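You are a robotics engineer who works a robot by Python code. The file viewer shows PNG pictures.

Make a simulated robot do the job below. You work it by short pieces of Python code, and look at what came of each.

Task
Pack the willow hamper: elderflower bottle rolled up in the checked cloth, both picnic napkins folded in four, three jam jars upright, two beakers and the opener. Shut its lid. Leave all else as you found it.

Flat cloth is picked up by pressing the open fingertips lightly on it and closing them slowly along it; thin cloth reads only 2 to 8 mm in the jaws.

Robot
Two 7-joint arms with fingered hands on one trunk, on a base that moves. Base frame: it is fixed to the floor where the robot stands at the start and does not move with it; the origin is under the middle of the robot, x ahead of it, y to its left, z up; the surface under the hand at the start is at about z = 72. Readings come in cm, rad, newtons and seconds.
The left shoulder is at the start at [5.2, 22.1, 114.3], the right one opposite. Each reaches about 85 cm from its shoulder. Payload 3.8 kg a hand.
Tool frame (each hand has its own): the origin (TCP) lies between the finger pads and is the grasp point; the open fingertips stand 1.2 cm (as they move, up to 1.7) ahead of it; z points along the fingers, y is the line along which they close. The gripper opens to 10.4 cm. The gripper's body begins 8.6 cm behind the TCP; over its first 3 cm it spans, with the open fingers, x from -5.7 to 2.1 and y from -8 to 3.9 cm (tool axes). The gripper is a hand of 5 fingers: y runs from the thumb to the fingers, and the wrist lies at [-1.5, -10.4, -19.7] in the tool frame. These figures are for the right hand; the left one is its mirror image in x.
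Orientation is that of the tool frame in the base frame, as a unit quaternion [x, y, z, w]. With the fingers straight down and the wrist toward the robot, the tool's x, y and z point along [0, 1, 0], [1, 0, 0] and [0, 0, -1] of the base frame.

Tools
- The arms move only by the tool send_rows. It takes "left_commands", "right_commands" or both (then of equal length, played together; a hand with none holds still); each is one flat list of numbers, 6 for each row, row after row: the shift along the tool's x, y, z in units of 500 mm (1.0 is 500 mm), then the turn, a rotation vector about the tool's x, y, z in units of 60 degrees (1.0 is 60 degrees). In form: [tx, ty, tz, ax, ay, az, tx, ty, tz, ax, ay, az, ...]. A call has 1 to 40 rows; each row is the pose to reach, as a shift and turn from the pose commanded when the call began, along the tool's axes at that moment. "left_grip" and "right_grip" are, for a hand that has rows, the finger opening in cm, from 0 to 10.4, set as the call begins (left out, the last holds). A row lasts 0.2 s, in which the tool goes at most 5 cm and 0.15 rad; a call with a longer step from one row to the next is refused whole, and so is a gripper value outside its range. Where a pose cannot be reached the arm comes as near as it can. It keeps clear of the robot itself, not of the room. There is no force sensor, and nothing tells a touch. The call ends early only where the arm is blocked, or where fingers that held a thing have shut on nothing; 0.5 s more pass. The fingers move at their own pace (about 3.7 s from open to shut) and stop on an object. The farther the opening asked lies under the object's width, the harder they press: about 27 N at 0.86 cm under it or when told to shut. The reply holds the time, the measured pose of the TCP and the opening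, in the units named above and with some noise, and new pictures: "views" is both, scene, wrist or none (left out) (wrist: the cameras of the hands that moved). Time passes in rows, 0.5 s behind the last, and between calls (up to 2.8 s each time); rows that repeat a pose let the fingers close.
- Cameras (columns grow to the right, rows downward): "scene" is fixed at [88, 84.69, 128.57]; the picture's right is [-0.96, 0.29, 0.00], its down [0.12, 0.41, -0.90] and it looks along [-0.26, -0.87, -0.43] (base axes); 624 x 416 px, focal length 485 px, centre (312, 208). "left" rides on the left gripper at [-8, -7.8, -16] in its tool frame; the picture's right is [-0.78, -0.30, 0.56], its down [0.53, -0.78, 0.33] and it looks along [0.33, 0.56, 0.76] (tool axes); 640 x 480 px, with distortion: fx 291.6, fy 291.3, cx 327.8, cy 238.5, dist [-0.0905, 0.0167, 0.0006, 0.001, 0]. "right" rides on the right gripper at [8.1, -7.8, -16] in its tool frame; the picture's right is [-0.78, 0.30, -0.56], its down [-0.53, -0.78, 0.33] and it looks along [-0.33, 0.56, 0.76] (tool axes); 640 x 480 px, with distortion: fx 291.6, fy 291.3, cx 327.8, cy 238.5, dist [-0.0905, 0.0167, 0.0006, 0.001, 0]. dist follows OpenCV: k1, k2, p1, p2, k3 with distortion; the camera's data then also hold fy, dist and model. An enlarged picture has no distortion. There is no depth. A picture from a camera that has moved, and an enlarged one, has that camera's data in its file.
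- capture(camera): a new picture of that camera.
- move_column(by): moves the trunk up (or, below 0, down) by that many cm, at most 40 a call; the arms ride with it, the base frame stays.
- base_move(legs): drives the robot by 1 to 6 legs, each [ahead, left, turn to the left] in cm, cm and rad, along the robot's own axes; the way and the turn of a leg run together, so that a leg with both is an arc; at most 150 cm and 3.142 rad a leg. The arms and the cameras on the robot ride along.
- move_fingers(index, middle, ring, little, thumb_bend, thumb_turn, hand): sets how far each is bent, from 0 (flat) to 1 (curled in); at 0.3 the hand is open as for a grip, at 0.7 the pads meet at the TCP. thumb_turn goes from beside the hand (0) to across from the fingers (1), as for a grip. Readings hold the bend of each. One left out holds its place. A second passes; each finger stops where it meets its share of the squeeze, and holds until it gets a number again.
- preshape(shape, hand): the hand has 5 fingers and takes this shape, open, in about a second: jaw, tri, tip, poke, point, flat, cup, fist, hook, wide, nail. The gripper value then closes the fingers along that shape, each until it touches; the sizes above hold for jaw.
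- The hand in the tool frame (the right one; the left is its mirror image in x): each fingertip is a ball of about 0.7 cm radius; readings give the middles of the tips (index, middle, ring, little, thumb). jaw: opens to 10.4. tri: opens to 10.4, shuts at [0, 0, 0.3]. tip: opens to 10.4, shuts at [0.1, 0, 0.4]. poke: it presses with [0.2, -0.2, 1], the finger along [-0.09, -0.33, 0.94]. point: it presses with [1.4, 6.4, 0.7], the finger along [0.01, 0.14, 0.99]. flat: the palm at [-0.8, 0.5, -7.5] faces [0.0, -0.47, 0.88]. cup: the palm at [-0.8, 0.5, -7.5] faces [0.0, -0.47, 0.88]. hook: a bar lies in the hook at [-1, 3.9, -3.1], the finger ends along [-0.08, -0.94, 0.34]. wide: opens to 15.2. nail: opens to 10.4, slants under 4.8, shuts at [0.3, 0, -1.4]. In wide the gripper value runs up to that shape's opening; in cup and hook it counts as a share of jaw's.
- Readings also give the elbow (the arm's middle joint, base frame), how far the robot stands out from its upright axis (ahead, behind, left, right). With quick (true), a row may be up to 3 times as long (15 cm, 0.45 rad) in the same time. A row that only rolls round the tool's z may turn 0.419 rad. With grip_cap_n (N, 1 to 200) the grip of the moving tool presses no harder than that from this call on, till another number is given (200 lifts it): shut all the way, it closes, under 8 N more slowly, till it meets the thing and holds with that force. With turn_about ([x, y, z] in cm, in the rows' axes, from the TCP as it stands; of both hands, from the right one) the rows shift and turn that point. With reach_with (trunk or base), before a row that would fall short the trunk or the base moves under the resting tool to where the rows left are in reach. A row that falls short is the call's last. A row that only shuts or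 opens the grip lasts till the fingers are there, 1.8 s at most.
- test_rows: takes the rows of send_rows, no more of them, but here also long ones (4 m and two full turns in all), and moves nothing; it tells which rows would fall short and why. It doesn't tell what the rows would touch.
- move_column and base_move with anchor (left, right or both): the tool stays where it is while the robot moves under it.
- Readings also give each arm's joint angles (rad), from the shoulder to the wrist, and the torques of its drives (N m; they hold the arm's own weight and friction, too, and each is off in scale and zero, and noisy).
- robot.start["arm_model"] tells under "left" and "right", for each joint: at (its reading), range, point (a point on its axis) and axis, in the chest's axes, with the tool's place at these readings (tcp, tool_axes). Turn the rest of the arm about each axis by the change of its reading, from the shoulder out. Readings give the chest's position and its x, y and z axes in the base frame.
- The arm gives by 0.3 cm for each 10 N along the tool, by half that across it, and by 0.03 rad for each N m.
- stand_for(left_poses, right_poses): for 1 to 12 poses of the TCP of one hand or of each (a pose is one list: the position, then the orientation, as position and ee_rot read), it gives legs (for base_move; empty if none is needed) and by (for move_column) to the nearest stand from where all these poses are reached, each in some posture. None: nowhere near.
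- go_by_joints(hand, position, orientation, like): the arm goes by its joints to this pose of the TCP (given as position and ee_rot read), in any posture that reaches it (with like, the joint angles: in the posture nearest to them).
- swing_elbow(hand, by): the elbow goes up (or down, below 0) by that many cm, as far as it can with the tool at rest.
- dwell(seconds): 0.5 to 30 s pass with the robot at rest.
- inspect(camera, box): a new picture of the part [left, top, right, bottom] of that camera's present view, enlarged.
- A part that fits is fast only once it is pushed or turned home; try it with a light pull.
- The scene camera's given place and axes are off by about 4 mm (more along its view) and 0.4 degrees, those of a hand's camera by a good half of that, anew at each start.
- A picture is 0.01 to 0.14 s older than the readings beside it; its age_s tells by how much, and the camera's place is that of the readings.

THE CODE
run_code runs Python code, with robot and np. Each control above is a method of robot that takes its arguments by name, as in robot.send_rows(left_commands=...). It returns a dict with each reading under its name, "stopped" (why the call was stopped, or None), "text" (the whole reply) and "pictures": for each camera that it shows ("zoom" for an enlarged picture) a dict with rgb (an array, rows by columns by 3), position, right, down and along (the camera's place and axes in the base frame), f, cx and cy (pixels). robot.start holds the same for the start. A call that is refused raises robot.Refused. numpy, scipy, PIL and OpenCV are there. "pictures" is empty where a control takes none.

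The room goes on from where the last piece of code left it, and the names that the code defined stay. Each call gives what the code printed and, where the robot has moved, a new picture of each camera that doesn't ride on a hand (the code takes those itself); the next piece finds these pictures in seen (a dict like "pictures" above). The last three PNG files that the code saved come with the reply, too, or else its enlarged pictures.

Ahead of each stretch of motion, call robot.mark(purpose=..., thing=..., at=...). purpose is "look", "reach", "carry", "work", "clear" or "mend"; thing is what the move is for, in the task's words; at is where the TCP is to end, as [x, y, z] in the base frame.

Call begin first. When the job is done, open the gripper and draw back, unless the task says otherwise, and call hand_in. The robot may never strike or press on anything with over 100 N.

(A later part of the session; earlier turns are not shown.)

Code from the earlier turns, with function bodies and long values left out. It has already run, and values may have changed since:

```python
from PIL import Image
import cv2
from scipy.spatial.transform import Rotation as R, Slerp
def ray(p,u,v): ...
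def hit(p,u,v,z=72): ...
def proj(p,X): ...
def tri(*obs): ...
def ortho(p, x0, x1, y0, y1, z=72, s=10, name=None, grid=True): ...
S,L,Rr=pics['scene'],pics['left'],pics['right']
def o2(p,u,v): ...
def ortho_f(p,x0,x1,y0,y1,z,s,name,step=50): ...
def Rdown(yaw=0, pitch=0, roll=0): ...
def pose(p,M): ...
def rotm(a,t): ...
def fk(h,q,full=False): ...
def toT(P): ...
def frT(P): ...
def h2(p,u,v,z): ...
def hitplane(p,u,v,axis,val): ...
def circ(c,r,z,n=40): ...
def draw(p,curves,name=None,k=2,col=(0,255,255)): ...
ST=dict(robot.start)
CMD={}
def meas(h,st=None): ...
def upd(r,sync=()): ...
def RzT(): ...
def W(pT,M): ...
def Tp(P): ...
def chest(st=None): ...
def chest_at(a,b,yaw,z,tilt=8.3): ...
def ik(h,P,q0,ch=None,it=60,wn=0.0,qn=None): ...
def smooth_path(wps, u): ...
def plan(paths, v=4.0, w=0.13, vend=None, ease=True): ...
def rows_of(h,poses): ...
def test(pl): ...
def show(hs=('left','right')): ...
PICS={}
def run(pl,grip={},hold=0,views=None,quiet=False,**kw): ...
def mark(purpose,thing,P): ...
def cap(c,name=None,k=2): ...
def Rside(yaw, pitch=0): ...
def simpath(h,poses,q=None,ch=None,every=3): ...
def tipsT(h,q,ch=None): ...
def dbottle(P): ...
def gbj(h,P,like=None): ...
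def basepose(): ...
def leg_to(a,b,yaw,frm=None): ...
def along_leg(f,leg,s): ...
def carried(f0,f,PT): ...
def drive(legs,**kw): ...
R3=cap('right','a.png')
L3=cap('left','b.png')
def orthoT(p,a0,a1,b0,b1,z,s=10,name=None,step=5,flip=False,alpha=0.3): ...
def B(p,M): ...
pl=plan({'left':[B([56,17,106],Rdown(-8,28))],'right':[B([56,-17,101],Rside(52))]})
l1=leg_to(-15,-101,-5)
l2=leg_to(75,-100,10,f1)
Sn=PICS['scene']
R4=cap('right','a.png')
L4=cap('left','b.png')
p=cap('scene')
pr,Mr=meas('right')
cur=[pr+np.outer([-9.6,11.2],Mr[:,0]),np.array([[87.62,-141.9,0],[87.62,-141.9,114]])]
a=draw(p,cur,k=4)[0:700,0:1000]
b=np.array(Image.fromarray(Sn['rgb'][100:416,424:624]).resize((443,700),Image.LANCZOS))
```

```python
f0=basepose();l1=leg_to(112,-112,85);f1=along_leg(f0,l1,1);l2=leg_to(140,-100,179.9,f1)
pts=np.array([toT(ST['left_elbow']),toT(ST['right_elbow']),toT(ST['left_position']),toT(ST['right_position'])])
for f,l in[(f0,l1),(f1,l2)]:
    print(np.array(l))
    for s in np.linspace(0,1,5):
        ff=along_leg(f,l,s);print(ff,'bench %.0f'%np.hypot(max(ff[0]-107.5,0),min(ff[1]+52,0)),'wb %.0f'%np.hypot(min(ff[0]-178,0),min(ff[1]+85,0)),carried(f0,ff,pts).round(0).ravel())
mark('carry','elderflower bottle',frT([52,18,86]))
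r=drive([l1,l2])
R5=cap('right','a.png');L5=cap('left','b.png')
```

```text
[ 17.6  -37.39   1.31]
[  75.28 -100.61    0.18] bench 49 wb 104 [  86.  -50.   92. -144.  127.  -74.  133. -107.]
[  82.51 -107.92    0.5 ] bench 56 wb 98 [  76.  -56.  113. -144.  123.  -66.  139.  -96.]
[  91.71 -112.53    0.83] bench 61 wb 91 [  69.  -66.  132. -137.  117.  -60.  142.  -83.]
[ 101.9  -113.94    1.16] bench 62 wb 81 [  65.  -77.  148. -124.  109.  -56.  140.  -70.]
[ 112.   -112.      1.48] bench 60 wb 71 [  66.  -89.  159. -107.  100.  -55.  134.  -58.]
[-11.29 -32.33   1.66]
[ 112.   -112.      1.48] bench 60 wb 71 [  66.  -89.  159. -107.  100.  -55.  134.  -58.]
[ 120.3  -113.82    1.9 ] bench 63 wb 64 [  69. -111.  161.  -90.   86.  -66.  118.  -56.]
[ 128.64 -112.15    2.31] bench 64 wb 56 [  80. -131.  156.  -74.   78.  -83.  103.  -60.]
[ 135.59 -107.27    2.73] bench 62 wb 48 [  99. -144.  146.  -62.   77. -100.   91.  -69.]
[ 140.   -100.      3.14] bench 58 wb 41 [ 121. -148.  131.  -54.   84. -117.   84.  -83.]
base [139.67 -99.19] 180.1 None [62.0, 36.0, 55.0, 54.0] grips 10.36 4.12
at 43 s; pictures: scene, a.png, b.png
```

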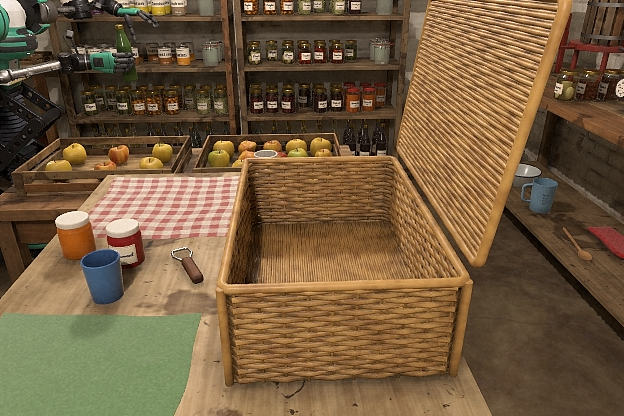

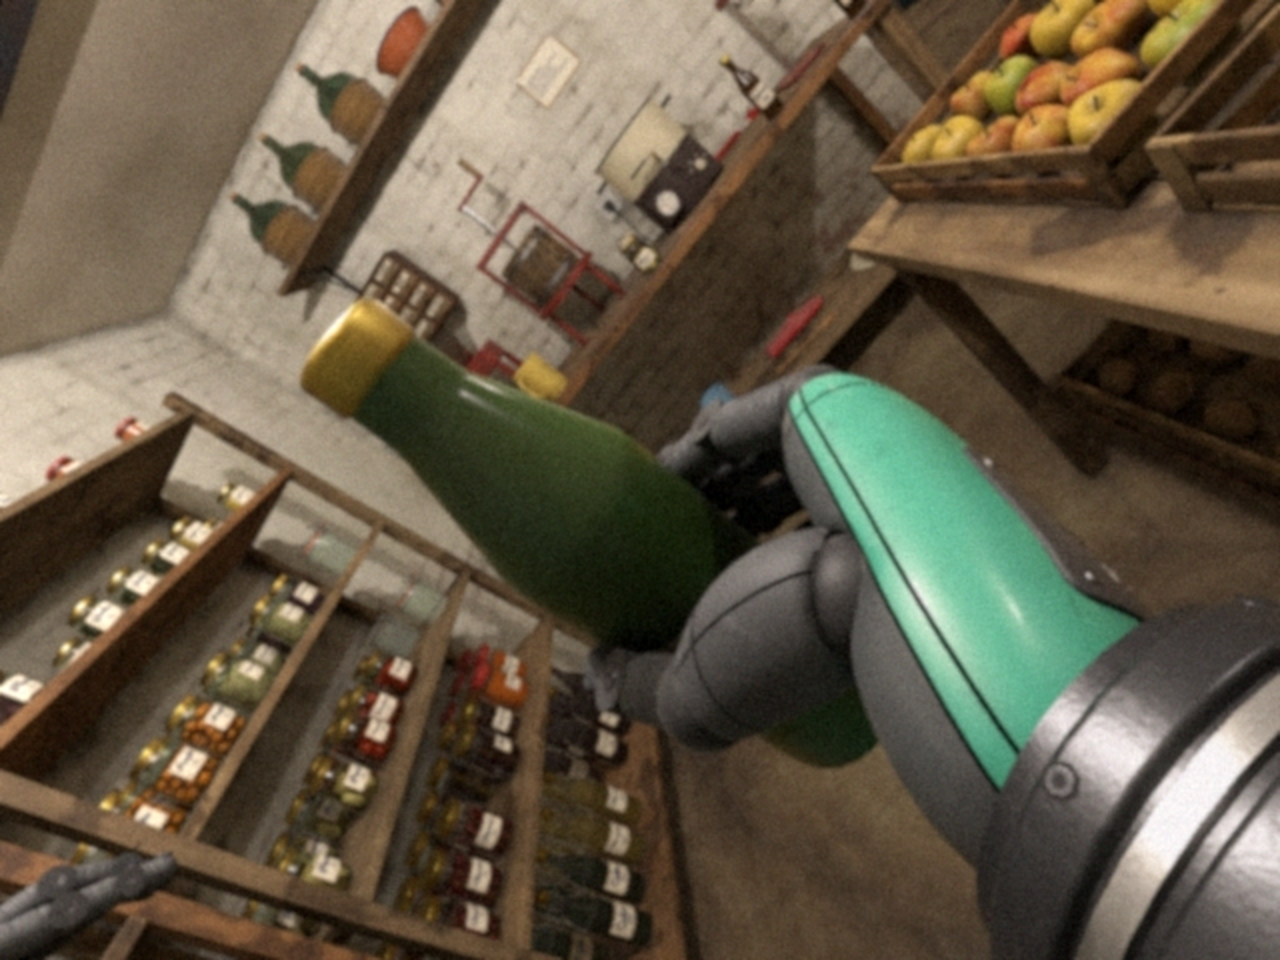

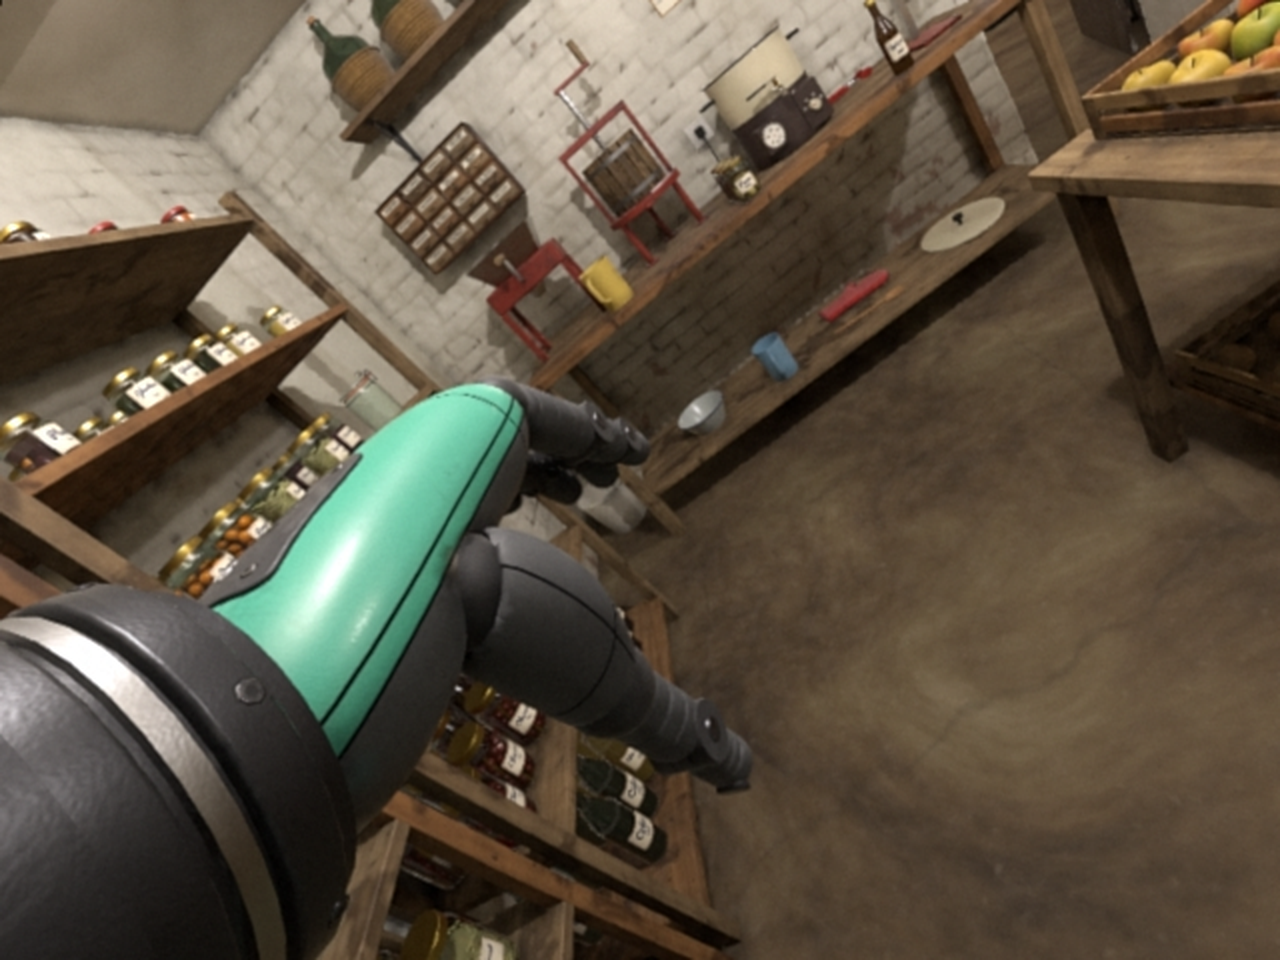

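```python
print('corner',toT(tri(o2(L5,1030,177),o2(R5,850,245))[0]),h2(L5,1030,177,72),'foot',h2(L5,1170,461,0),h2(L5,1188,448,0),'shelf foot',h2(L5,738,942,0),h2(L5,678,612,0))
print('before',h2(L3,770,852,0),h2(L3,795,870,0),h2(L3,705,305,0),h2(R3,1170,487,0))
```

```text
corner [ -1.43 -50.95  71.51] [  0.92 -52.37  72.  ] foot [  4.53 -49.17   0.  ] [  4.44 -44.58   0.  ] shelf foot [  45.75 -178.29    0.  ] [ -54.57 -176.27    0.  ]
before [  6.19 -48.41   0.  ] [  0.77 -47.06   0.  ] [  49.23 -177.63    0.  ] [ -51.19 -174.8     0.  ]
at 43 s; pictures: none, as the robot has not moved
```

```python
mark('carry','elderflower bottle',frT([52,18,86]))
r=drive([leg_to(140,36,180)])
R6=cap('right','a.png');L6=cap('left','b.png')
```

```text
base [138.72  36.3 ] 180.6 None [62.0, 36.0, 55.0, 54.0] grips 10.36 4.12
at 50 s; pictures: scene, a.png, b.png
```

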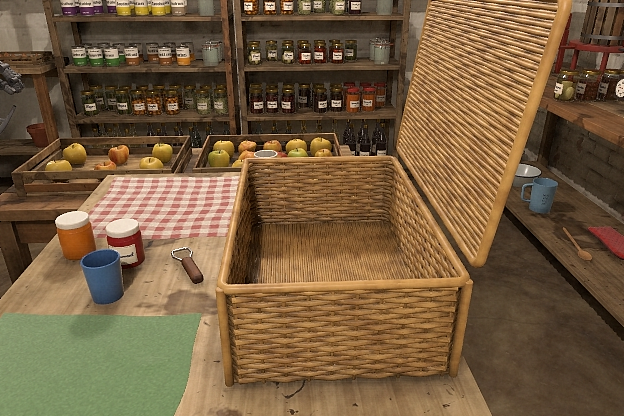

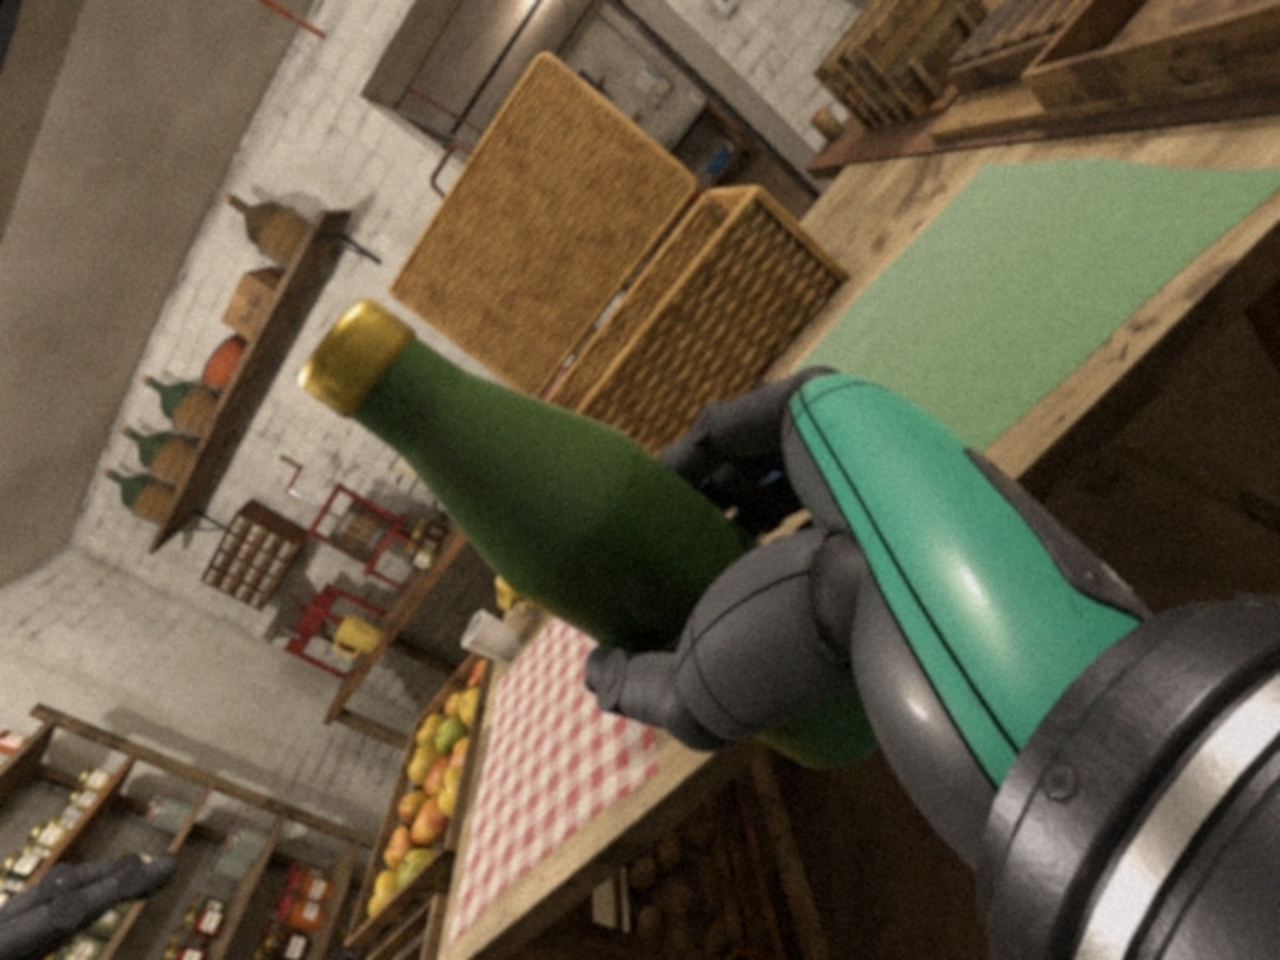

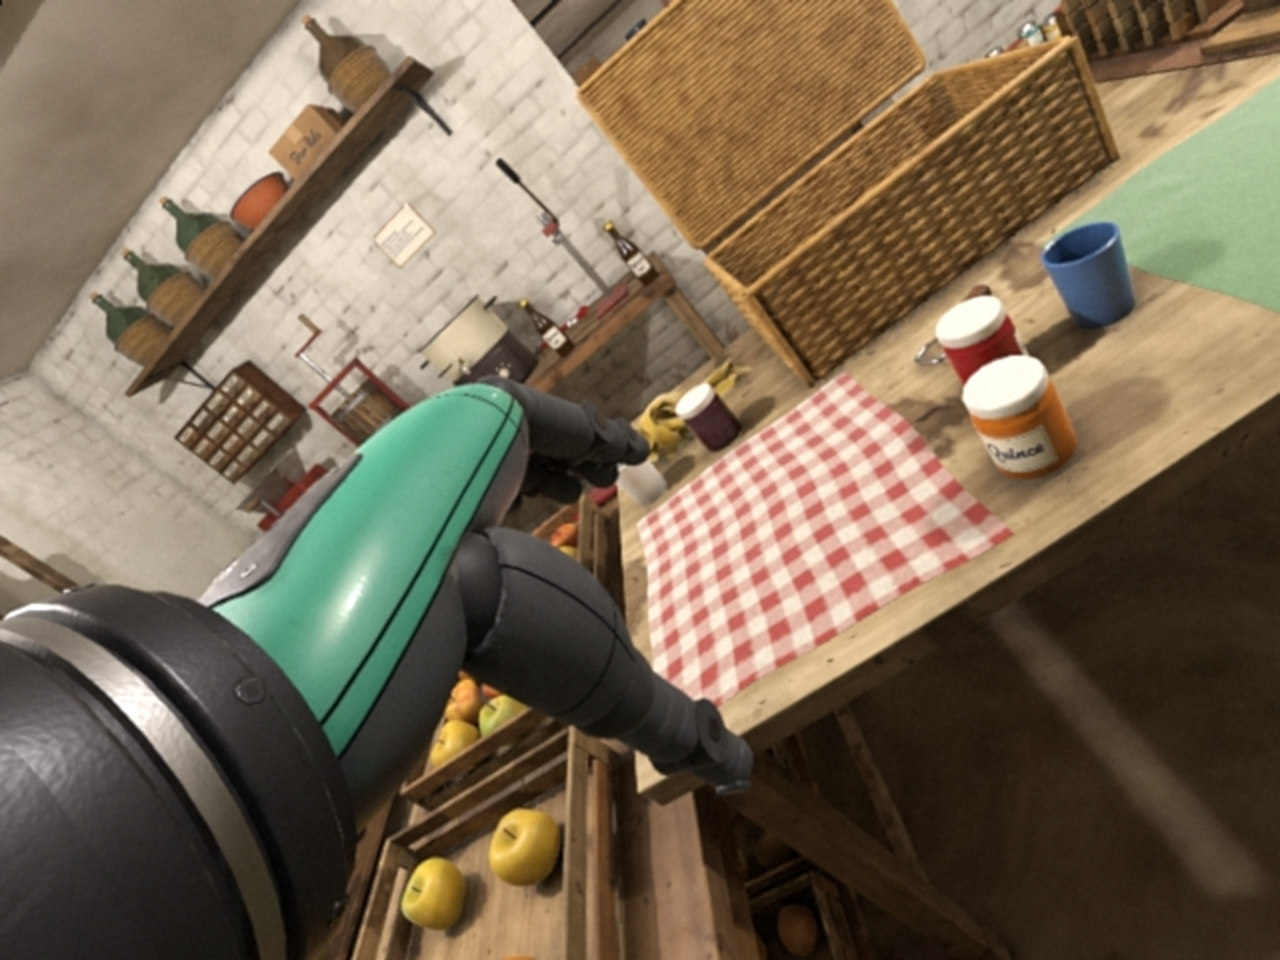

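```python
S6=PICS['scene']
for n,ob in {
'hamper front top b74':[o2(L6,1075,37),o2(R6,754,187)],
'hamper foot b74':[o2(L6,1115,159),o2(R6,848,277)],
'lid top b31':[o2(L6,579,96),o2(R6,391,292)],
'cloth a68 b2':[o2(L6,655,690),o2(R6,450,940)],
}.items():
    X,e=tri(*ob);print(n,toT(X),e)
for n,(u,v) in {'cloth a68b32':(1013,534),'cloth a33b33':(842,373),'cloth a33b3':(637,523),'table corner':(638,793),'edge':(1278,390),'hamper foot b31':(812,385),'hamper foot b74':(1115,159)}.items(): print(n,h2(L6,u,v,82.5))
print('orange',h2(L6,1005,385,89.3),'red',h2(L6,970,320,89.3),'blue',h2(L6,1081,243,89.1),'damson',h2(L6,694,400,89.8))
print('scene orange',h2(S,144,438,89.3),h2(S,245,453,89.3),h2(S,201,516,89.1))
for n,ob in {'orange':[o2(L6,1005,385),o2(S,144,438)],'red':[o2(L6,970,320),o2(S,245,453)],'blue':[o2(L6,1081,243),o2(S,201,516)],'green c':[o2(L6,1045,245),o2(S,403,627)]}.items():
    X,e=tri(*ob);print(n,toT(X),e)
a=orthoT(L6,0,75,-5,95,82.5,s=10,flip=True,name='a.png');b=orthoT(R6,0,75,-5,95,82.5,s=10,flip=True,name='b.png');c=orthoT(S6,0,75,-5,95,82.5,s=10,flip=True,name='c.png')
```

```text
hamper front top b74 [32.93 73.25 96.92] [0.53, 0.53]
hamper foot b74 [31.72 73.55 81.95] [0.31, 0.31]
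lid top b31 [ -0.17  31.41 127.09] [0.53, 0.53]
cloth a68 b2 [68.2   5.09 86.23] [2.13, 2.13]
cloth a68b32 [68.18 32.63 82.5 ]
cloth a33b33 [34.23 33.86 82.5 ]
cloth a33b3 [32.75  2.02 82.5 ]
table corner [69.76 -1.35 82.5 ]
edge [70.77 50.07 82.5 ]
hamper foot b31 [31.94 30.42 82.5 ]
hamper foot b74 [33.43 72.31 82.5 ]
orange [63.11 38.49 89.3 ] red [53.38 42.17 89.3 ] blue [53.94 52.49 89.1 ] damson [29.66 17.93 89.8 ]
scene orange [63.57 39.23 89.3 ] [53.64 42.89 89.3 ] [54.21 53.15 89.1 ]
orange [63.55 38.6  89.28] [0.35, 0.35]
red [53.66 42.26 89.21] [0.26, 0.26]
blue [54.19 52.61 89.01] [0.27, 0.27]
green c [38.47 58.67 81.92] [0.15, 0.15]
at 50 s; pictures: a.png, b.png, c.png
```

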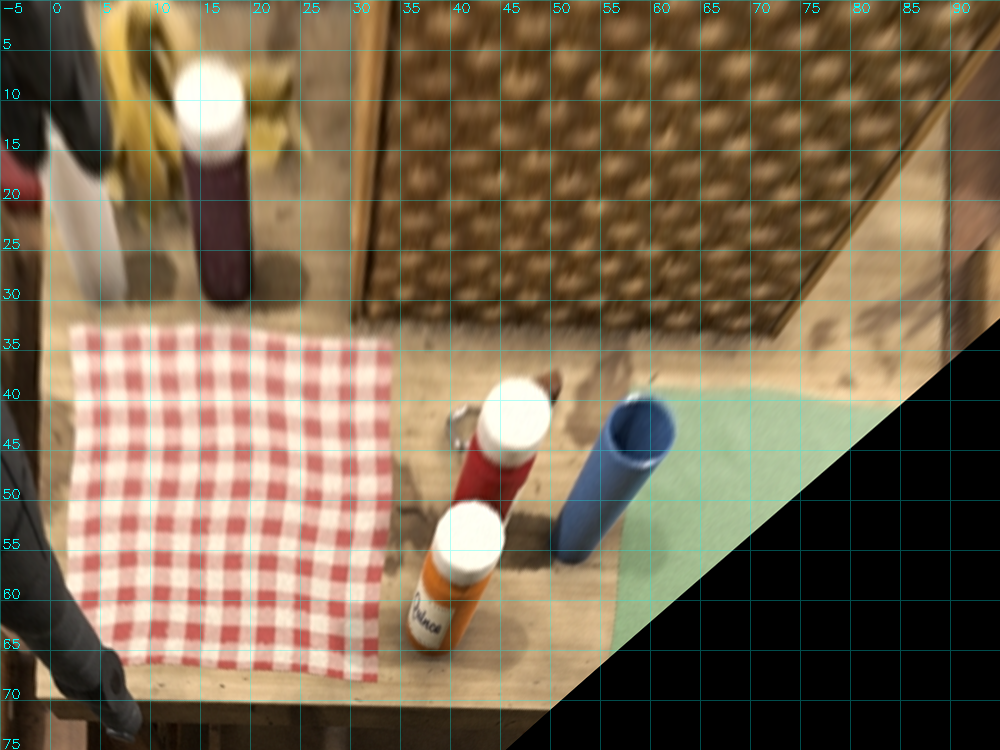

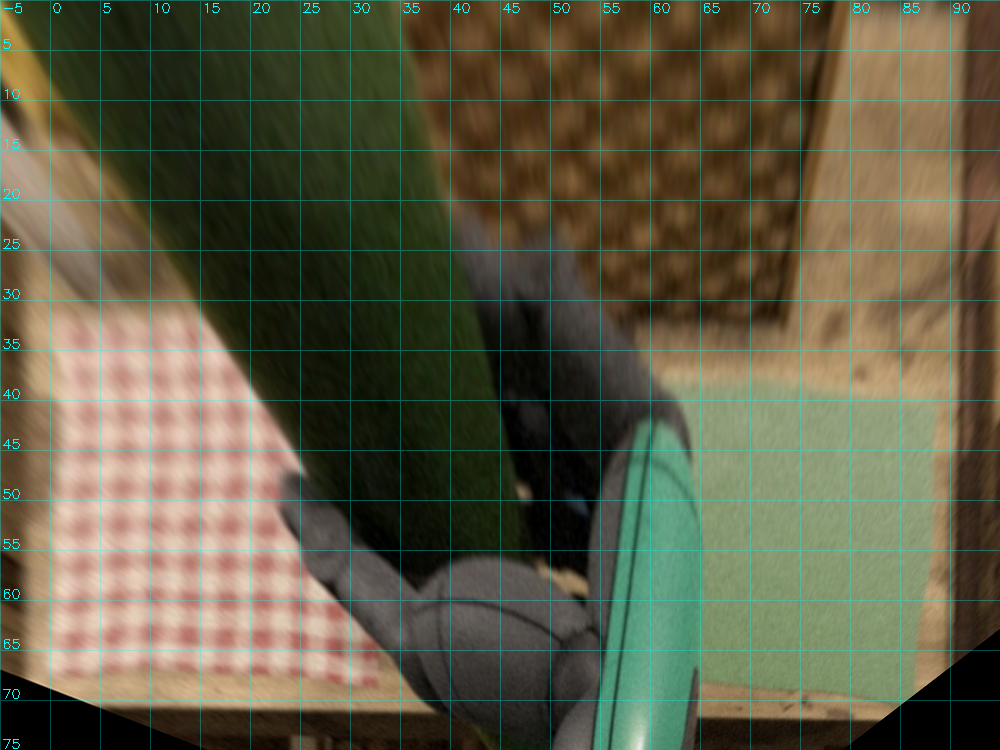

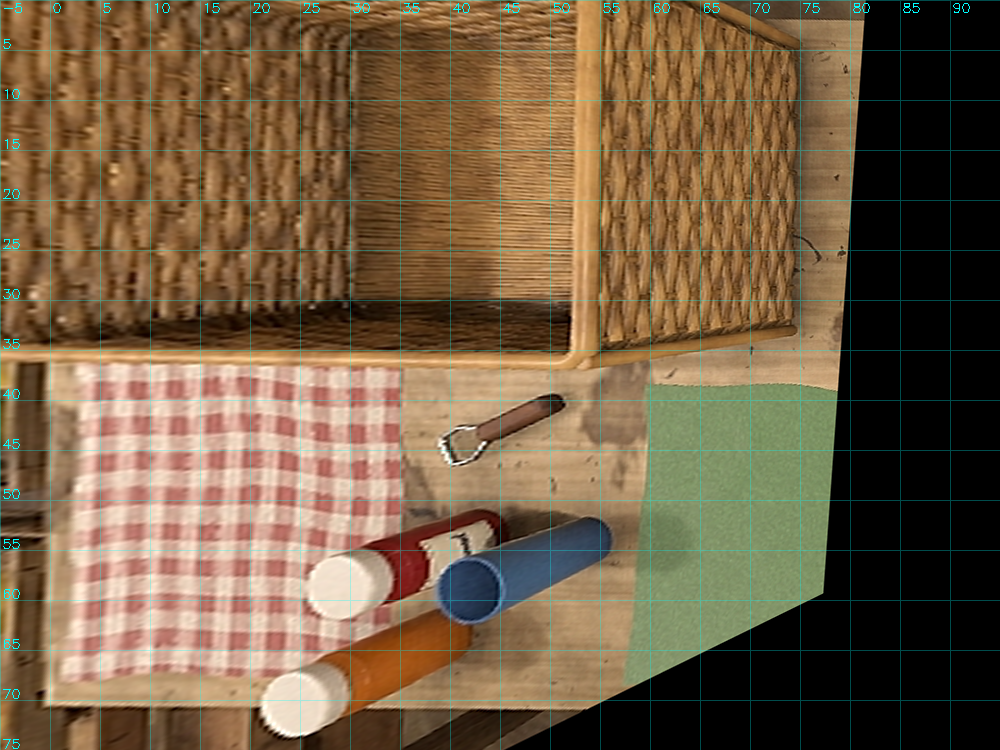

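```python
ZT=82.0
def stand_chest(a,b,yaw,z=None): return chest_at(a,b,yaw,z or ST['chest position'][2])
def chk(h,pT,M,ch,q0=None,lab=''):
    q0=q0 if q0 is not None else ([0.9,0.8,-0.8,1.5,0.5,-0.9,0.5] if h=='left' else [0.9,0.8,-0.8,1.5,0.5,-0.9,0.5])
    q,e,a,J=ik(h,W(pT,M),q0,ch,wn=0.3,it=80)
    print(lab,h,q,'err %.1f %.2f'%(e,a),'d %.0f'%np.linalg.norm(J[5]-J[1]),'elb',J[3].round(0),'wr',J[5].round(0));return q
ch=stand_chest(98,34,193)
chk('right',[46.5,18,84.7],Rdown(180),ch,lab='lay')
chk('right',[35.5,27,83],Rdown(195,10),ch,lab='pinch')
chk('left',[35.5,9,83],Rdown(165,10),ch,lab='pinch')
chk('right',[52,27,88],Rdown(195,0),ch,lab='over')
chk('left',[52,9,88],Rdown(165,0),ch,lab='over')
chk('left',[43,20,81],Rdown(180,28),ch,lab='roll0')
chk('left',[71,20,81],Rdown(180,28),ch,lab='roll1')
chk('right',[43,21,81],Rdown(180,28),ch,lab='roll0')
chk('right',[71,21,81],Rdown(180,28),ch,lab='roll1')
chk('right',[63,19,84.7],Rdown(180,0),ch,lab='grip')
print('leg',h2(L6,1005,955,0),'apron',hitplane(*o2(L6,900,665),0,68))
def rel_to_now(P,fgoal):
    # base-frame pose that a hand must take now so that it is at table pose P once the robot stands at fgoal
    f=basepose();t=f[2]-fgoal[2];Rz=R.from_euler('z',t).as_matrix()
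    p=Rz@(np.array(P[0],float)-[fgoal[0],fgoal[1],0])+[f[0],f[1],0]
    return W(p,Rz@P[1])
fg=np.array([98,34,np.radians(193)])
PR=rel_to_now(([47.5,18,96],Rdown(180)),fg);PL=rel_to_now(([52,-10,102],Rdown(125,5)),fg)
pl=plan({'right':[PR],'left':[PL]});test(pl)
simpath('right',pl['right']);simpath('left',pl['left'],every=6)
```

```text
lay right [ 0.96  0.09 -1.    1.57  0.12 -1.7   1.17] err 0.0 0.00 d 48 elb [67. 50. 95.] wr [ 57.  20. 104.]
pinch right [ 0.89  0.4  -0.87  1.57  0.22 -1.21  0.82] err 0.0 0.00 d 48 elb [67. 59. 95.] wr [ 48.  32. 101.]
pinch left [ 1.02  0.49 -0.87  1.33  0.82 -0.87  0.11] err 0.0 0.00 d 52 elb [80. -5. 99.] wr [ 48.   4. 101.]
over right [ 0.93  0.51 -1.01  2.1   0.4  -1.7   1.08] err 0.0 0.00 d 36 elb [66. 62. 97.] wr [ 62.  31. 108.]
over left [ 0.91  0.9  -0.84  2.03  0.91 -1.21  0.43] err 0.0 0.00 d 38 elb [ 89. -13. 101.] wr [ 62.   5. 108.]
roll0 left [ 0.55  0.39 -0.84  1.81 -0.22 -0.91  0.87] err 0.0 0.00 d 43 elb [88. -0. 89.] wr [61. 18. 94.]
roll1 left [-0.19  0.88 -0.96  2.51 -0.91 -1.05  1.27] err 1.1 0.02 d 25 elb [108.  -8.  94.] wr [89. 19. 92.]
roll0 right [ 0.56  0.1  -0.9   1.64 -0.64 -1.33  1.17] err 0.0 0.00 d 47 elb [75. 52. 88.] wr [61. 23. 94.]
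roll1 right [-0.07  0.04 -1.25  2.02 -1.31 -1.57  1.2 ] err 0.0 0.00 d 38 elb [94. 54. 86.] wr [89. 23. 94.]
grip right [ 0.57  0.   -1.07  2.01 -0.27 -2.01  1.15] err 0.0 0.00 d 38 elb [76. 49. 88.] wr [ 73.  21. 104.]
leg [64.34  3.27  0.  ] apron [68.   20.76 77.17]
14 rows: right hand would fall short: row 4, 5, 6, 7, 8, 9, 10, 11, 12, 13, 14 (row 4: joint 3, 5 at its end (1 is at the shoulder); short by 0.8 cm and 0.07 rad; another posture of the arm reaches the last pose; with reach_with the robot looks for a place from which the rows are in reach)
0 [ 0.29  1.05 -0.46  2.2   2.76  0.5  -0.25] 0.0 0.00 elb [127.96  83.19  98.97] wr [102.86  61.89 100.11]
3 [ 2.31  0.99 -2.57  2.25  2.86  0.78  0.26] 0.5 0.04 elb [116.93  81.96 121.91] wr [102.43  58.27 104.21]
4 [ 2.29  0.94 -2.57  2.23  2.86  0.76  0.21] 1.6 0.11 elb [115.86  81.04 122.32] wr [102.    57.62 103.76]
5 [ 2.28  0.88 -2.57  2.2   2.86  0.73  0.16] 2.6 0.18 elb [114.78  80.   122.72] wr [101.45  56.94 103.34]
6 [ 2.27  0.83 -2.57  2.17  2.86  0.7   0.12] 3.6 0.25 elb [113.7   78.85 123.13] wr [100.73  56.25 102.98]
7 [ 2.26  0.77 -2.57  2.13  2.86  0.65  0.09] 4.5 0.33 elb [112.61  77.51 123.61] wr [ 99.71  55.51 102.77]
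8 [ 2.26  0.69 -2.57  2.06  2.86  0.57  0.08] 5.2 0.41 elb [111.48  75.81 124.31] wr [ 98.02  54.69 102.93]
9 [ 2.29  0.56 -2.57  1.91  2.86  0.34  0.16] 5.6 0.50 elb [110.1   72.52 126.15] wr [ 93.77  53.24 105.03]
12 [ 2.62 -0.14 -2.46  1.72  1.81 -0.75  1.83] 0.0 0.00 elb [113.59  52.42 135.27] wr [ 96.74  31.98 115.69]
13 [ 2.59 -0.16 -2.44  1.67  1.84 -0.8   1.77] 0.0 0.00 elb [113.22  51.82 134.74] wr [ 96.49  30.76 115.72]
0 [ 1.64  1.19 -1.35  2.22  0.71 -1.02  1.07] 0.0 0.00 elb [120.58 -11.79 114.01] wr [100.88  14.17 118.7 ]
6 [ 1.68  1.35 -1.36  1.91  1.68 -0.8  -0.15] 0.0 0.00 elb [124.72 -13.47 114.6 ] wr [ 95.67   1.04 120.05]
12 [ 1.67  1.18 -1.32  1.4   2.12 -1.33 -0.97] 0.0 0.00 elb [120.2  -11.6  114.43] wr [ 88.06  -8.18 120.72]
13 [ 1.67  1.16 -1.32  1.36  2.12 -1.36 -1.  ] 0.0 0.00 elb [119.8  -11.39 114.44] wr [ 87.61  -8.56 120.73]
at 50 s; pictures: scene
```

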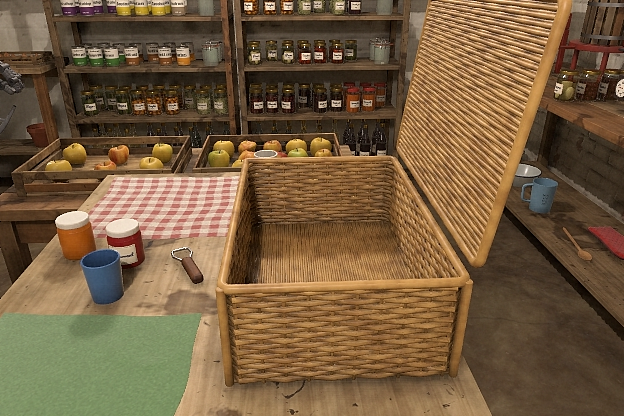

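```python
fg=np.array([106,34,np.radians(192)])
PR=rel_to_now(([48.5,18,97],Rdown(180,10)),fg);PL=rel_to_now(([48,-7,101],Rdown(145,15)),fg)
pl=plan({'left':[PL]});test(pl);simpath('left',pl['left'],every=6)
qa=np.array(ST['right_joint angles'])
def sweep(h,q1,extra=None,n=11):
    qa=np.array(ST[h+'_joint angles']);cp,C=chest()
    for t in np.linspace(0,1,n):
        p,T,Pj,A=fk(h,qa+(q1-qa)*t,True);p=C@p+cp;T=C@T
        print(toT(p).round(0),'' if extra is None else toT(p+np.array(extra)@T.T).round(0).tolist(),'wr',toT(C@Pj[5]+cp).round(0),'elb',toT(C@Pj[3]+cp).round(0))
for q0 in [[1.3,0.3,-1.2,1.4,0.6,-1.3,1.2],[1.7,0.3,-1.7,1.4,1.0,-1.2,1.4]]:
    q1,e,a,J=ik('right',PR,q0);print(q1,e);sweep('right',q1,[[11,0,0],[-10,0,0]])
```

```text
8 rows: every row is in reach
0 [ 1.64  1.19 -1.35  2.2   0.71 -1.    1.06] 0.0 0.00 elb [120.46 -11.73 113.96] wr [100.39  13.97 118.57]
6 [ 1.62  1.02 -1.33  1.31  2.   -0.92 -0.67] 0.0 0.00 elb [116.31  -9.17 113.31] wr [ 84.11  -3.71 117.42]
7 [ 1.62  0.99 -1.32  1.23  2.03 -0.97 -0.74] 0.0 0.00 elb [115.55  -8.58 113.23] wr [ 83.14  -4.46 117.33]
[ 1.46  0.18 -1.26  1.53  0.47 -1.67  1.34] 2.69656732496104e-06
[ 83.  53. 101.] [[83.0, 53.0, 112.0], [83.0, 53.0, 91.0]] wr [103.  62. 100.] elb [129.  83.  98.]
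[ 83.  47. 104.] [[85.0, 48.0, 115.0], [82.0, 47.0, 94.0]] wr [101.  61. 100.] elb [126.  81.  97.]
[ 85.  42. 106.] [[88.0, 42.0, 116.0], [83.0, 41.0, 96.0]] wr [ 99.  58. 100.] elb [124.  79.  96.]
[ 87.  36. 105.] [[90.0, 36.0, 116.0], [85.0, 36.0, 96.0]] wr [ 97.  56. 101.] elb [121.  77.  95.]
[ 90.  31. 103.] [[93.0, 30.0, 114.0], [87.0, 32.0, 94.0]] wr [ 95.  53. 102.] elb [118.  75.  95.]
[ 91.  27. 100.] [[94.0, 24.0, 110.0], [88.0, 30.0, 91.0]] wr [ 94.  49. 104.] elb [115.  73.  96.]
[91. 25. 96.] [[94.0, 20.0, 105.0], [88.0, 30.0, 88.0]] wr [ 93.  46. 106.] elb [112.  71.  97.]
[89. 25. 93.] [[93.0, 17.0, 100.0], [87.0, 32.0, 87.0]] wr [ 92.  42. 108.] elb [110.  68.  99.]
[87. 27. 92.] [[89.0, 17.0, 96.0], [84.0, 36.0, 88.0]] wr [ 92.  38. 110.] elb [108.  66. 102.]
[83. 29. 93.] [[83.0, 18.0, 95.0], [82.0, 39.0, 91.0]] wr [ 92.  34. 112.] elb [106.  63. 105.]
[79. 32. 97.] [[77.0, 21.0, 97.0], [81.0, 42.0, 97.0]] wr [ 93.  31. 115.] elb [105.  61. 108.]
[ 1.86  0.21 -1.72  1.53  0.89 -1.45  1.61] 1.7107294265608048e-06
[ 83.  53. 101.] [[83.0, 53.0, 112.0], [83.0, 53.0, 91.0]] wr [103.  62. 100.] elb [129.  83.  98.]
[ 83.  47. 104.] [[84.0, 48.0, 115.0], [82.0, 46.0, 94.0]] wr [101.  60. 100.] elb [126.  81.  97.]
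[ 85.  40. 106.] [[87.0, 42.0, 117.0], [84.0, 39.0, 96.0]] wr [ 99.  57. 101.] elb [122.  79.  96.]
[ 88.  34. 107.] [[89.0, 35.0, 118.0], [87.0, 32.0, 97.0]] wr [ 97.  53. 102.] elb [119.  77.  97.]
[ 91.  28. 105.] [[92.0, 28.0, 116.0], [90.0, 28.0, 96.0]] wr [ 95.  50. 103.] elb [115.  75.  98.]
[ 94.  24. 103.] [[95.0, 22.0, 113.0], [93.0, 26.0, 93.0]] wr [ 94.  46. 105.] elb [112.  73. 100.]
[95. 22. 99.] [[97.0, 17.0, 108.0], [94.0, 26.0, 90.0]] wr [ 94.  42. 107.] elb [109.  71. 102.]
[94. 22. 95.] [[96.0, 14.0, 102.0], [92.0, 28.0, 87.0]] wr [ 93.  39. 109.] elb [107.  69. 106.]
[91. 24. 92.] [[92.0, 14.0, 97.0], [89.0, 32.0, 88.0]] wr [ 93.  36. 111.] elb [105.  66. 109.]
[85. 27. 92.] [[85.0, 17.0, 94.0], [85.0, 37.0, 91.0]] wr [ 93.  33. 113.] elb [104.  64. 114.]
[79. 32. 97.] [[77.0, 21.0, 97.0], [81.0, 42.0, 97.0]] wr [ 93.  31. 115.] elb [104.  62. 118.]
at 50 s; pictures: scene
```

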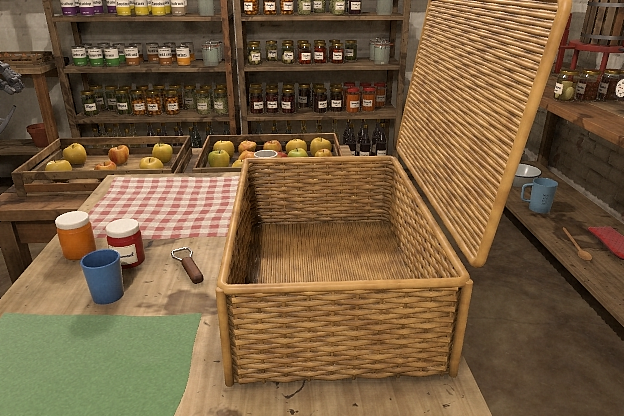

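```python
mark('carry','elderflower bottle',frT([47.5,18,84.8]))
r=run(pl)
q1,e,a,J=ik('right',PR,[1.6,0.3,-1.5,1.4,0.8,-1.3,1.3])
r=gbj('right',PR,q1)
r=drive([leg_to(106,34,192)])
R7=cap('right','a.png');L7=cap('left','b.png')
```

```text
left T [ 73.8    7.51 100.97] err [ 0.05 -0.09 -0.03] 0.005 grip 10.36 bend [0.3, 0.3, 0.3, 0.3, 0.3, 0.97] q [ 1.58  0.98 -1.26  1.23  2.   -0.99 -0.73] elb [115.52  -8.61 112.6 ]
Traceback (most recent call last):
  File "code28", line 5, in <module>
    r=gbj('right',PR,q1)
  File "code13", line 8, in gbj
    r=upd(robot.go_by_joints(hand=h,position=[float(x) for x in P[0]],orientation=[float(x) for x in R.from_matrix(P[1]).as_quat()],**kw))
          ~~~~~~~~~~~~~~~~~~^^^^^^^^^^^^^^^^^^^^^^^^^^^^^^^^^^^^^^^^^^^^^^^^^^^^^^^^^^^^^^^^^^^^^^^^^^^^^^^^^^^^^^^^^^^^^^^^^^^^^^^^^^^^^
Refused: it found no way there; nothing moved
at 52 s; pictures: scene
```

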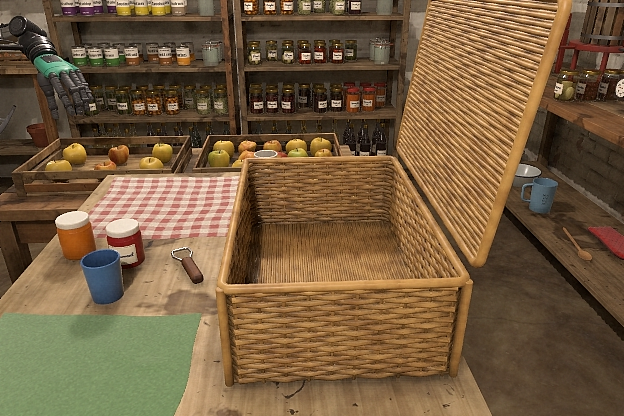

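```python
qa=np.array(ST['right_joint angles']);cp,C=chest()
def fkW(h,q):
    cp,C=chest();p,T=fk(h,q);return C@p+cp,C@T
p0=CMD['right'][0]
wps=[]
for t,pt in [(0.25,[83,46,101.5]),(0.5,[83,39,101]),(0.75,[81,34,99])]:
    wps.append((frT(pt),fkW('right',qa+(q1-qa)*t)[1]))
wps.append(PR)
pl=plan({'right':wps});test(pl);simpath('right',pl['right'],every=2)
```

```text
24 rows: every row is in reach
0 [ 0.22  1.   -0.4   2.17  2.68  0.41 -0.19] 0.0 0.00 elb [128.77  82.35  97.71] wr [102.47  62.58  99.13]
2 [ 0.23  0.86 -0.33  2.02  2.56  0.03 -0.14] 0.0 0.00 elb [128.41  79.93  94.77] wr [99.58 64.19 97.07]
4 [ 0.36  0.75 -0.37  1.84  2.53 -0.33 -0.17] 0.0 0.00 elb [125.58  77.6   93.3 ] wr [95.39 64.71 95.96]
6 [ 0.6   0.78 -0.56  1.7   2.47 -0.53 -0.1 ] 0.0 0.00 elb [120.96  77.78  95.77] wr [91.1  64.06 97.95]
8 [ 0.87  0.78 -0.76  1.57  2.36 -0.71  0.02] 0.0 0.00 elb [116.47  77.34  99.11] wr [ 87.02  62.81 101.52]
10 [ 1.12  0.71 -0.94  1.44  2.22 -0.89  0.16] 0.0 0.00 elb [112.22  75.39 102.43] wr [ 83.28  60.02 105.73]
12 [ 1.33  0.65 -1.1   1.39  2.02 -0.97  0.34] 0.0 0.00 elb [109.38  73.78 106.2 ] wr [ 81.89  56.15 110.46]
14 [ 1.51  0.58 -1.25  1.38  1.81 -1.03  0.55] 0.0 0.00 elb [107.37  71.88 109.75] wr [ 82.01  51.38 114.41]
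16 [ 1.64  0.52 -1.39  1.43  1.57 -1.05  0.8 ] 0.0 0.00 elb [106.23  70.21 112.78] wr [ 83.99  46.24 116.75]
18 [ 1.75  0.46 -1.52  1.51  1.3  -1.11  1.1 ] 0.0 0.00 elb [105.51  68.46 115.28] wr [ 87.09  41.25 117.5 ]
20 [ 1.82  0.36 -1.63  1.55  1.08 -1.24  1.38] 0.0 0.00 elb [104.8   65.74 117.11] wr [ 90.14  36.24 116.86]
22 [ 1.86  0.24 -1.72  1.54  0.92 -1.41  1.59] 0.0 0.00 elb [104.25  62.2  118.12] wr [ 92.58  31.55 115.04]
23 [ 1.87  0.21 -1.73  1.53  0.9  -1.44  1.62] 0.0 0.00 elb [104.18  61.51 118.21] wr [ 92.93  30.76 114.61]
at 52 s; pictures: scene
```

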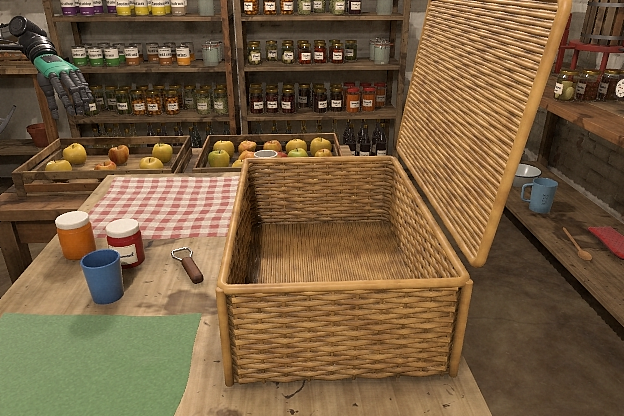

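```python
mark('carry','elderflower bottle',frT([47.5,18,84.8]))
r=run(pl)
if not r['stopped'] and ST['right_grip_width']>3.5:
    r=drive([leg_to(106,34,192)])
R7=cap('right','a.png');L7=cap('left','b.png');show()
```

```text
right T [79.13 31.85 96.94] err [-0.06 -0.15 -0.06] 0.004 grip 4.09 bend [0.52, 0.51, 0.5, 0.53, 0.56, 1.0] q [ 1.75  0.22 -1.59  1.52  0.78 -1.52  1.54] elb [103.98  61.66 115.11]
base [105.89  34.22] 191.9 None [73.0, 33.0, 51.0, 32.0] grips 10.36 4.09
left T [ 48.1   -6.86 100.99] err [0. 0. 0.] 0.000 grip 10.36 bend [0.3, 0.3, 0.3, 0.3, 0.3, 0.97] q [ 1.6   0.99 -1.3   1.24  2.02 -0.98 -0.73] elb [ 92.16 -14.69 113.  ]
right T [48.7  18.11 97.03] err [0. 0. 0.] 0.000 grip 4.09 bend [0.52, 0.51, 0.51, 0.54, 0.56, 1.0] q [ 1.75  0.22 -1.59  1.53  0.78 -1.52  1.54] elb [ 67.09  52.12 115.08]
at 61 s; pictures: scene, a.png, b.png
```

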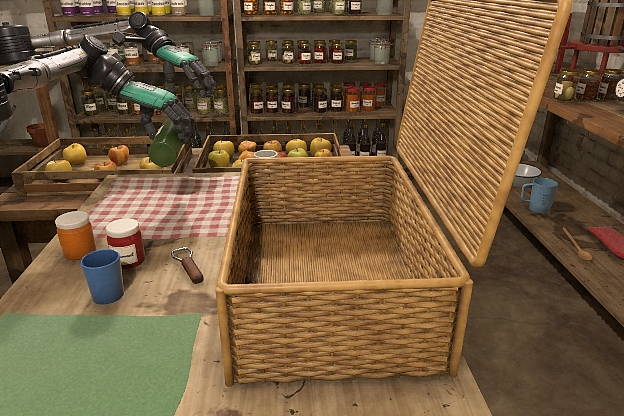

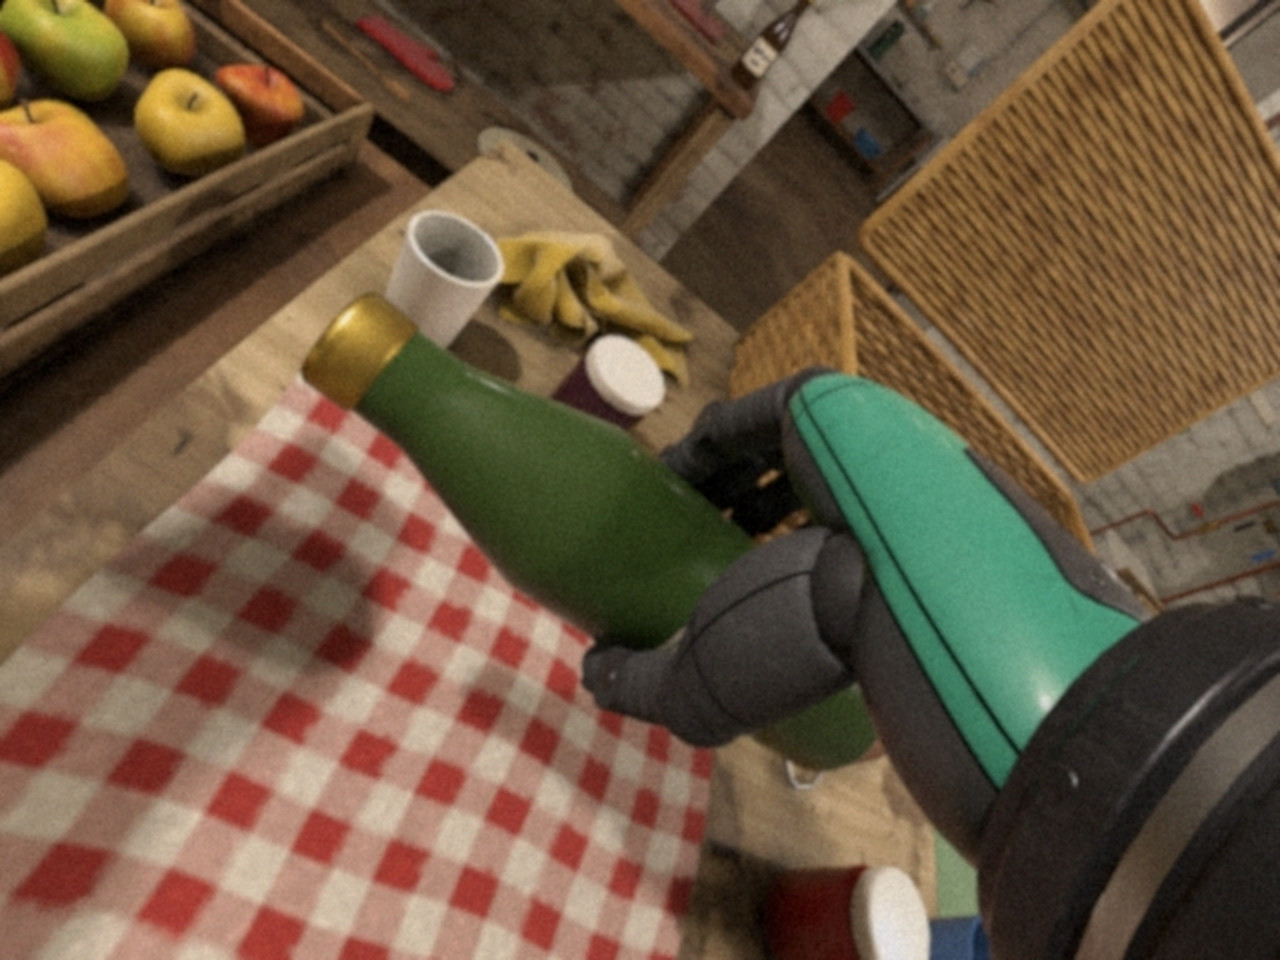

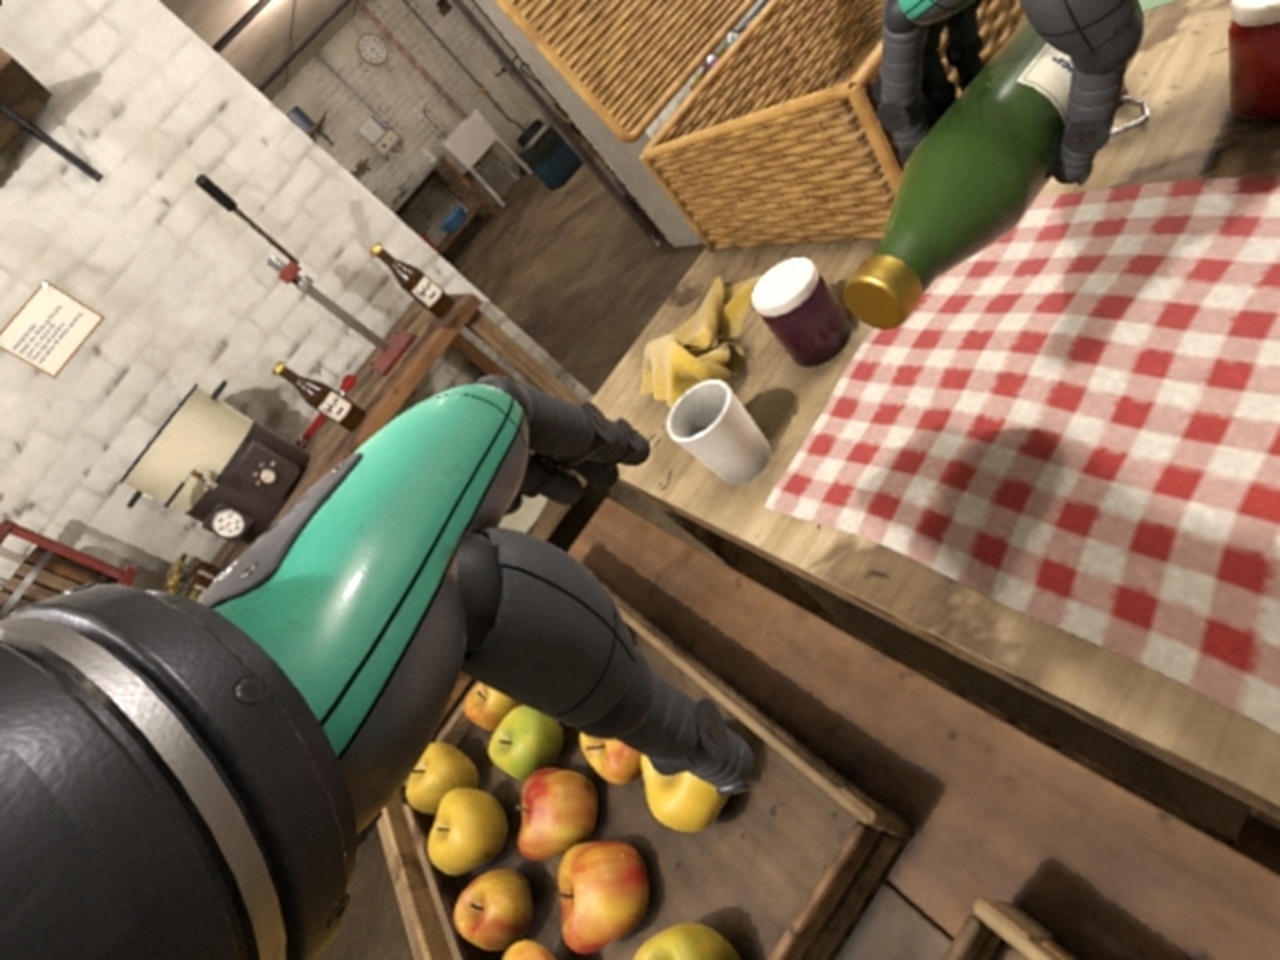

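```python
S7=PICS['scene']
zs=robot.inspect(camera='scene',box=[120,90,230,180])['pictures']['zoom']
X,e=tri(o2(L7,873,299),o2(R7,335,330),);print('cap top',toT(X),e)
def match_h(p1,p2,box,zs,s=8):
    out=[]
    for z in zs:
        a=orthoT(p1,*box,z,s=s,step=0)[...,1].astype(np.float32);b=orthoT(p2,*box,z,s=s,step=0)[...,1].astype(np.float32)
        a-=cv2.GaussianBlur(a,(0,0),16);b-=cv2.GaussianBlur(b,(0,0),16)
        m=12;res=cv2.matchTemplate(a,b[m:-m,m:-m],cv2.TM_CCOEFF_NORMED);i=np.unravel_index(res.argmax(),res.shape)
        print(z,(np.array(i)-m)/s,res.max().round(2))
match_h(L7,R7,(38,54,1,20),[81.5,82,82.5,83])
a=orthoT(L7,20,72,-5,45,82.1,s=14,flip=True);b=orthoT(R7,20,72,-5,45,82.1,s=14,flip=True)
Image.fromarray(np.hstack([a,b])).save('a.png')
def bottle_curves(p,M,x0=-9.9,off=(0,0),tilt=(0,0)):
    cs=[];t=np.linspace(0,2*np.pi,40)
    for x,r_ in [(x0,2.55),(x0+13.7,2.55),(x0+21.3,1.4)]:
        cs.append(p+np.stack([np.full(40,x),off[0]+tilt[0]*x+r_*np.cos(t),off[1]+tilt[1]*x+r_*np.sin(t)],1)@M.T)
    return cs
pr,Mr=meas('right');print('cap in tool',Mr.T@(X-pr))
cs=bottle_curves(pr,Mr)
a=draw(L7,cs)[0:400,780:1280];b=draw(R7,cs,k=2)[250:850,250:1000];c=draw(zs,cs,k=1)
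b=cv2.resize(b,(500,400));c=cv2.resize(c,(600,400))
Image.fromarray(np.hstack([a,b,c])).save('b.png')
```

```text
cap top [48.27  6.54 99.45] [0.49, 0.49]
81.5 [ 1.5 -0.5] 0.89
82 [ 1.5  -0.25] 0.9
82.5 [1.5 0. ] 0.89
83 [1.5  0.25] 0.88
cap in tool [11.57  0.83 -2.32]
at 61 s; pictures: a.png, b.png
```

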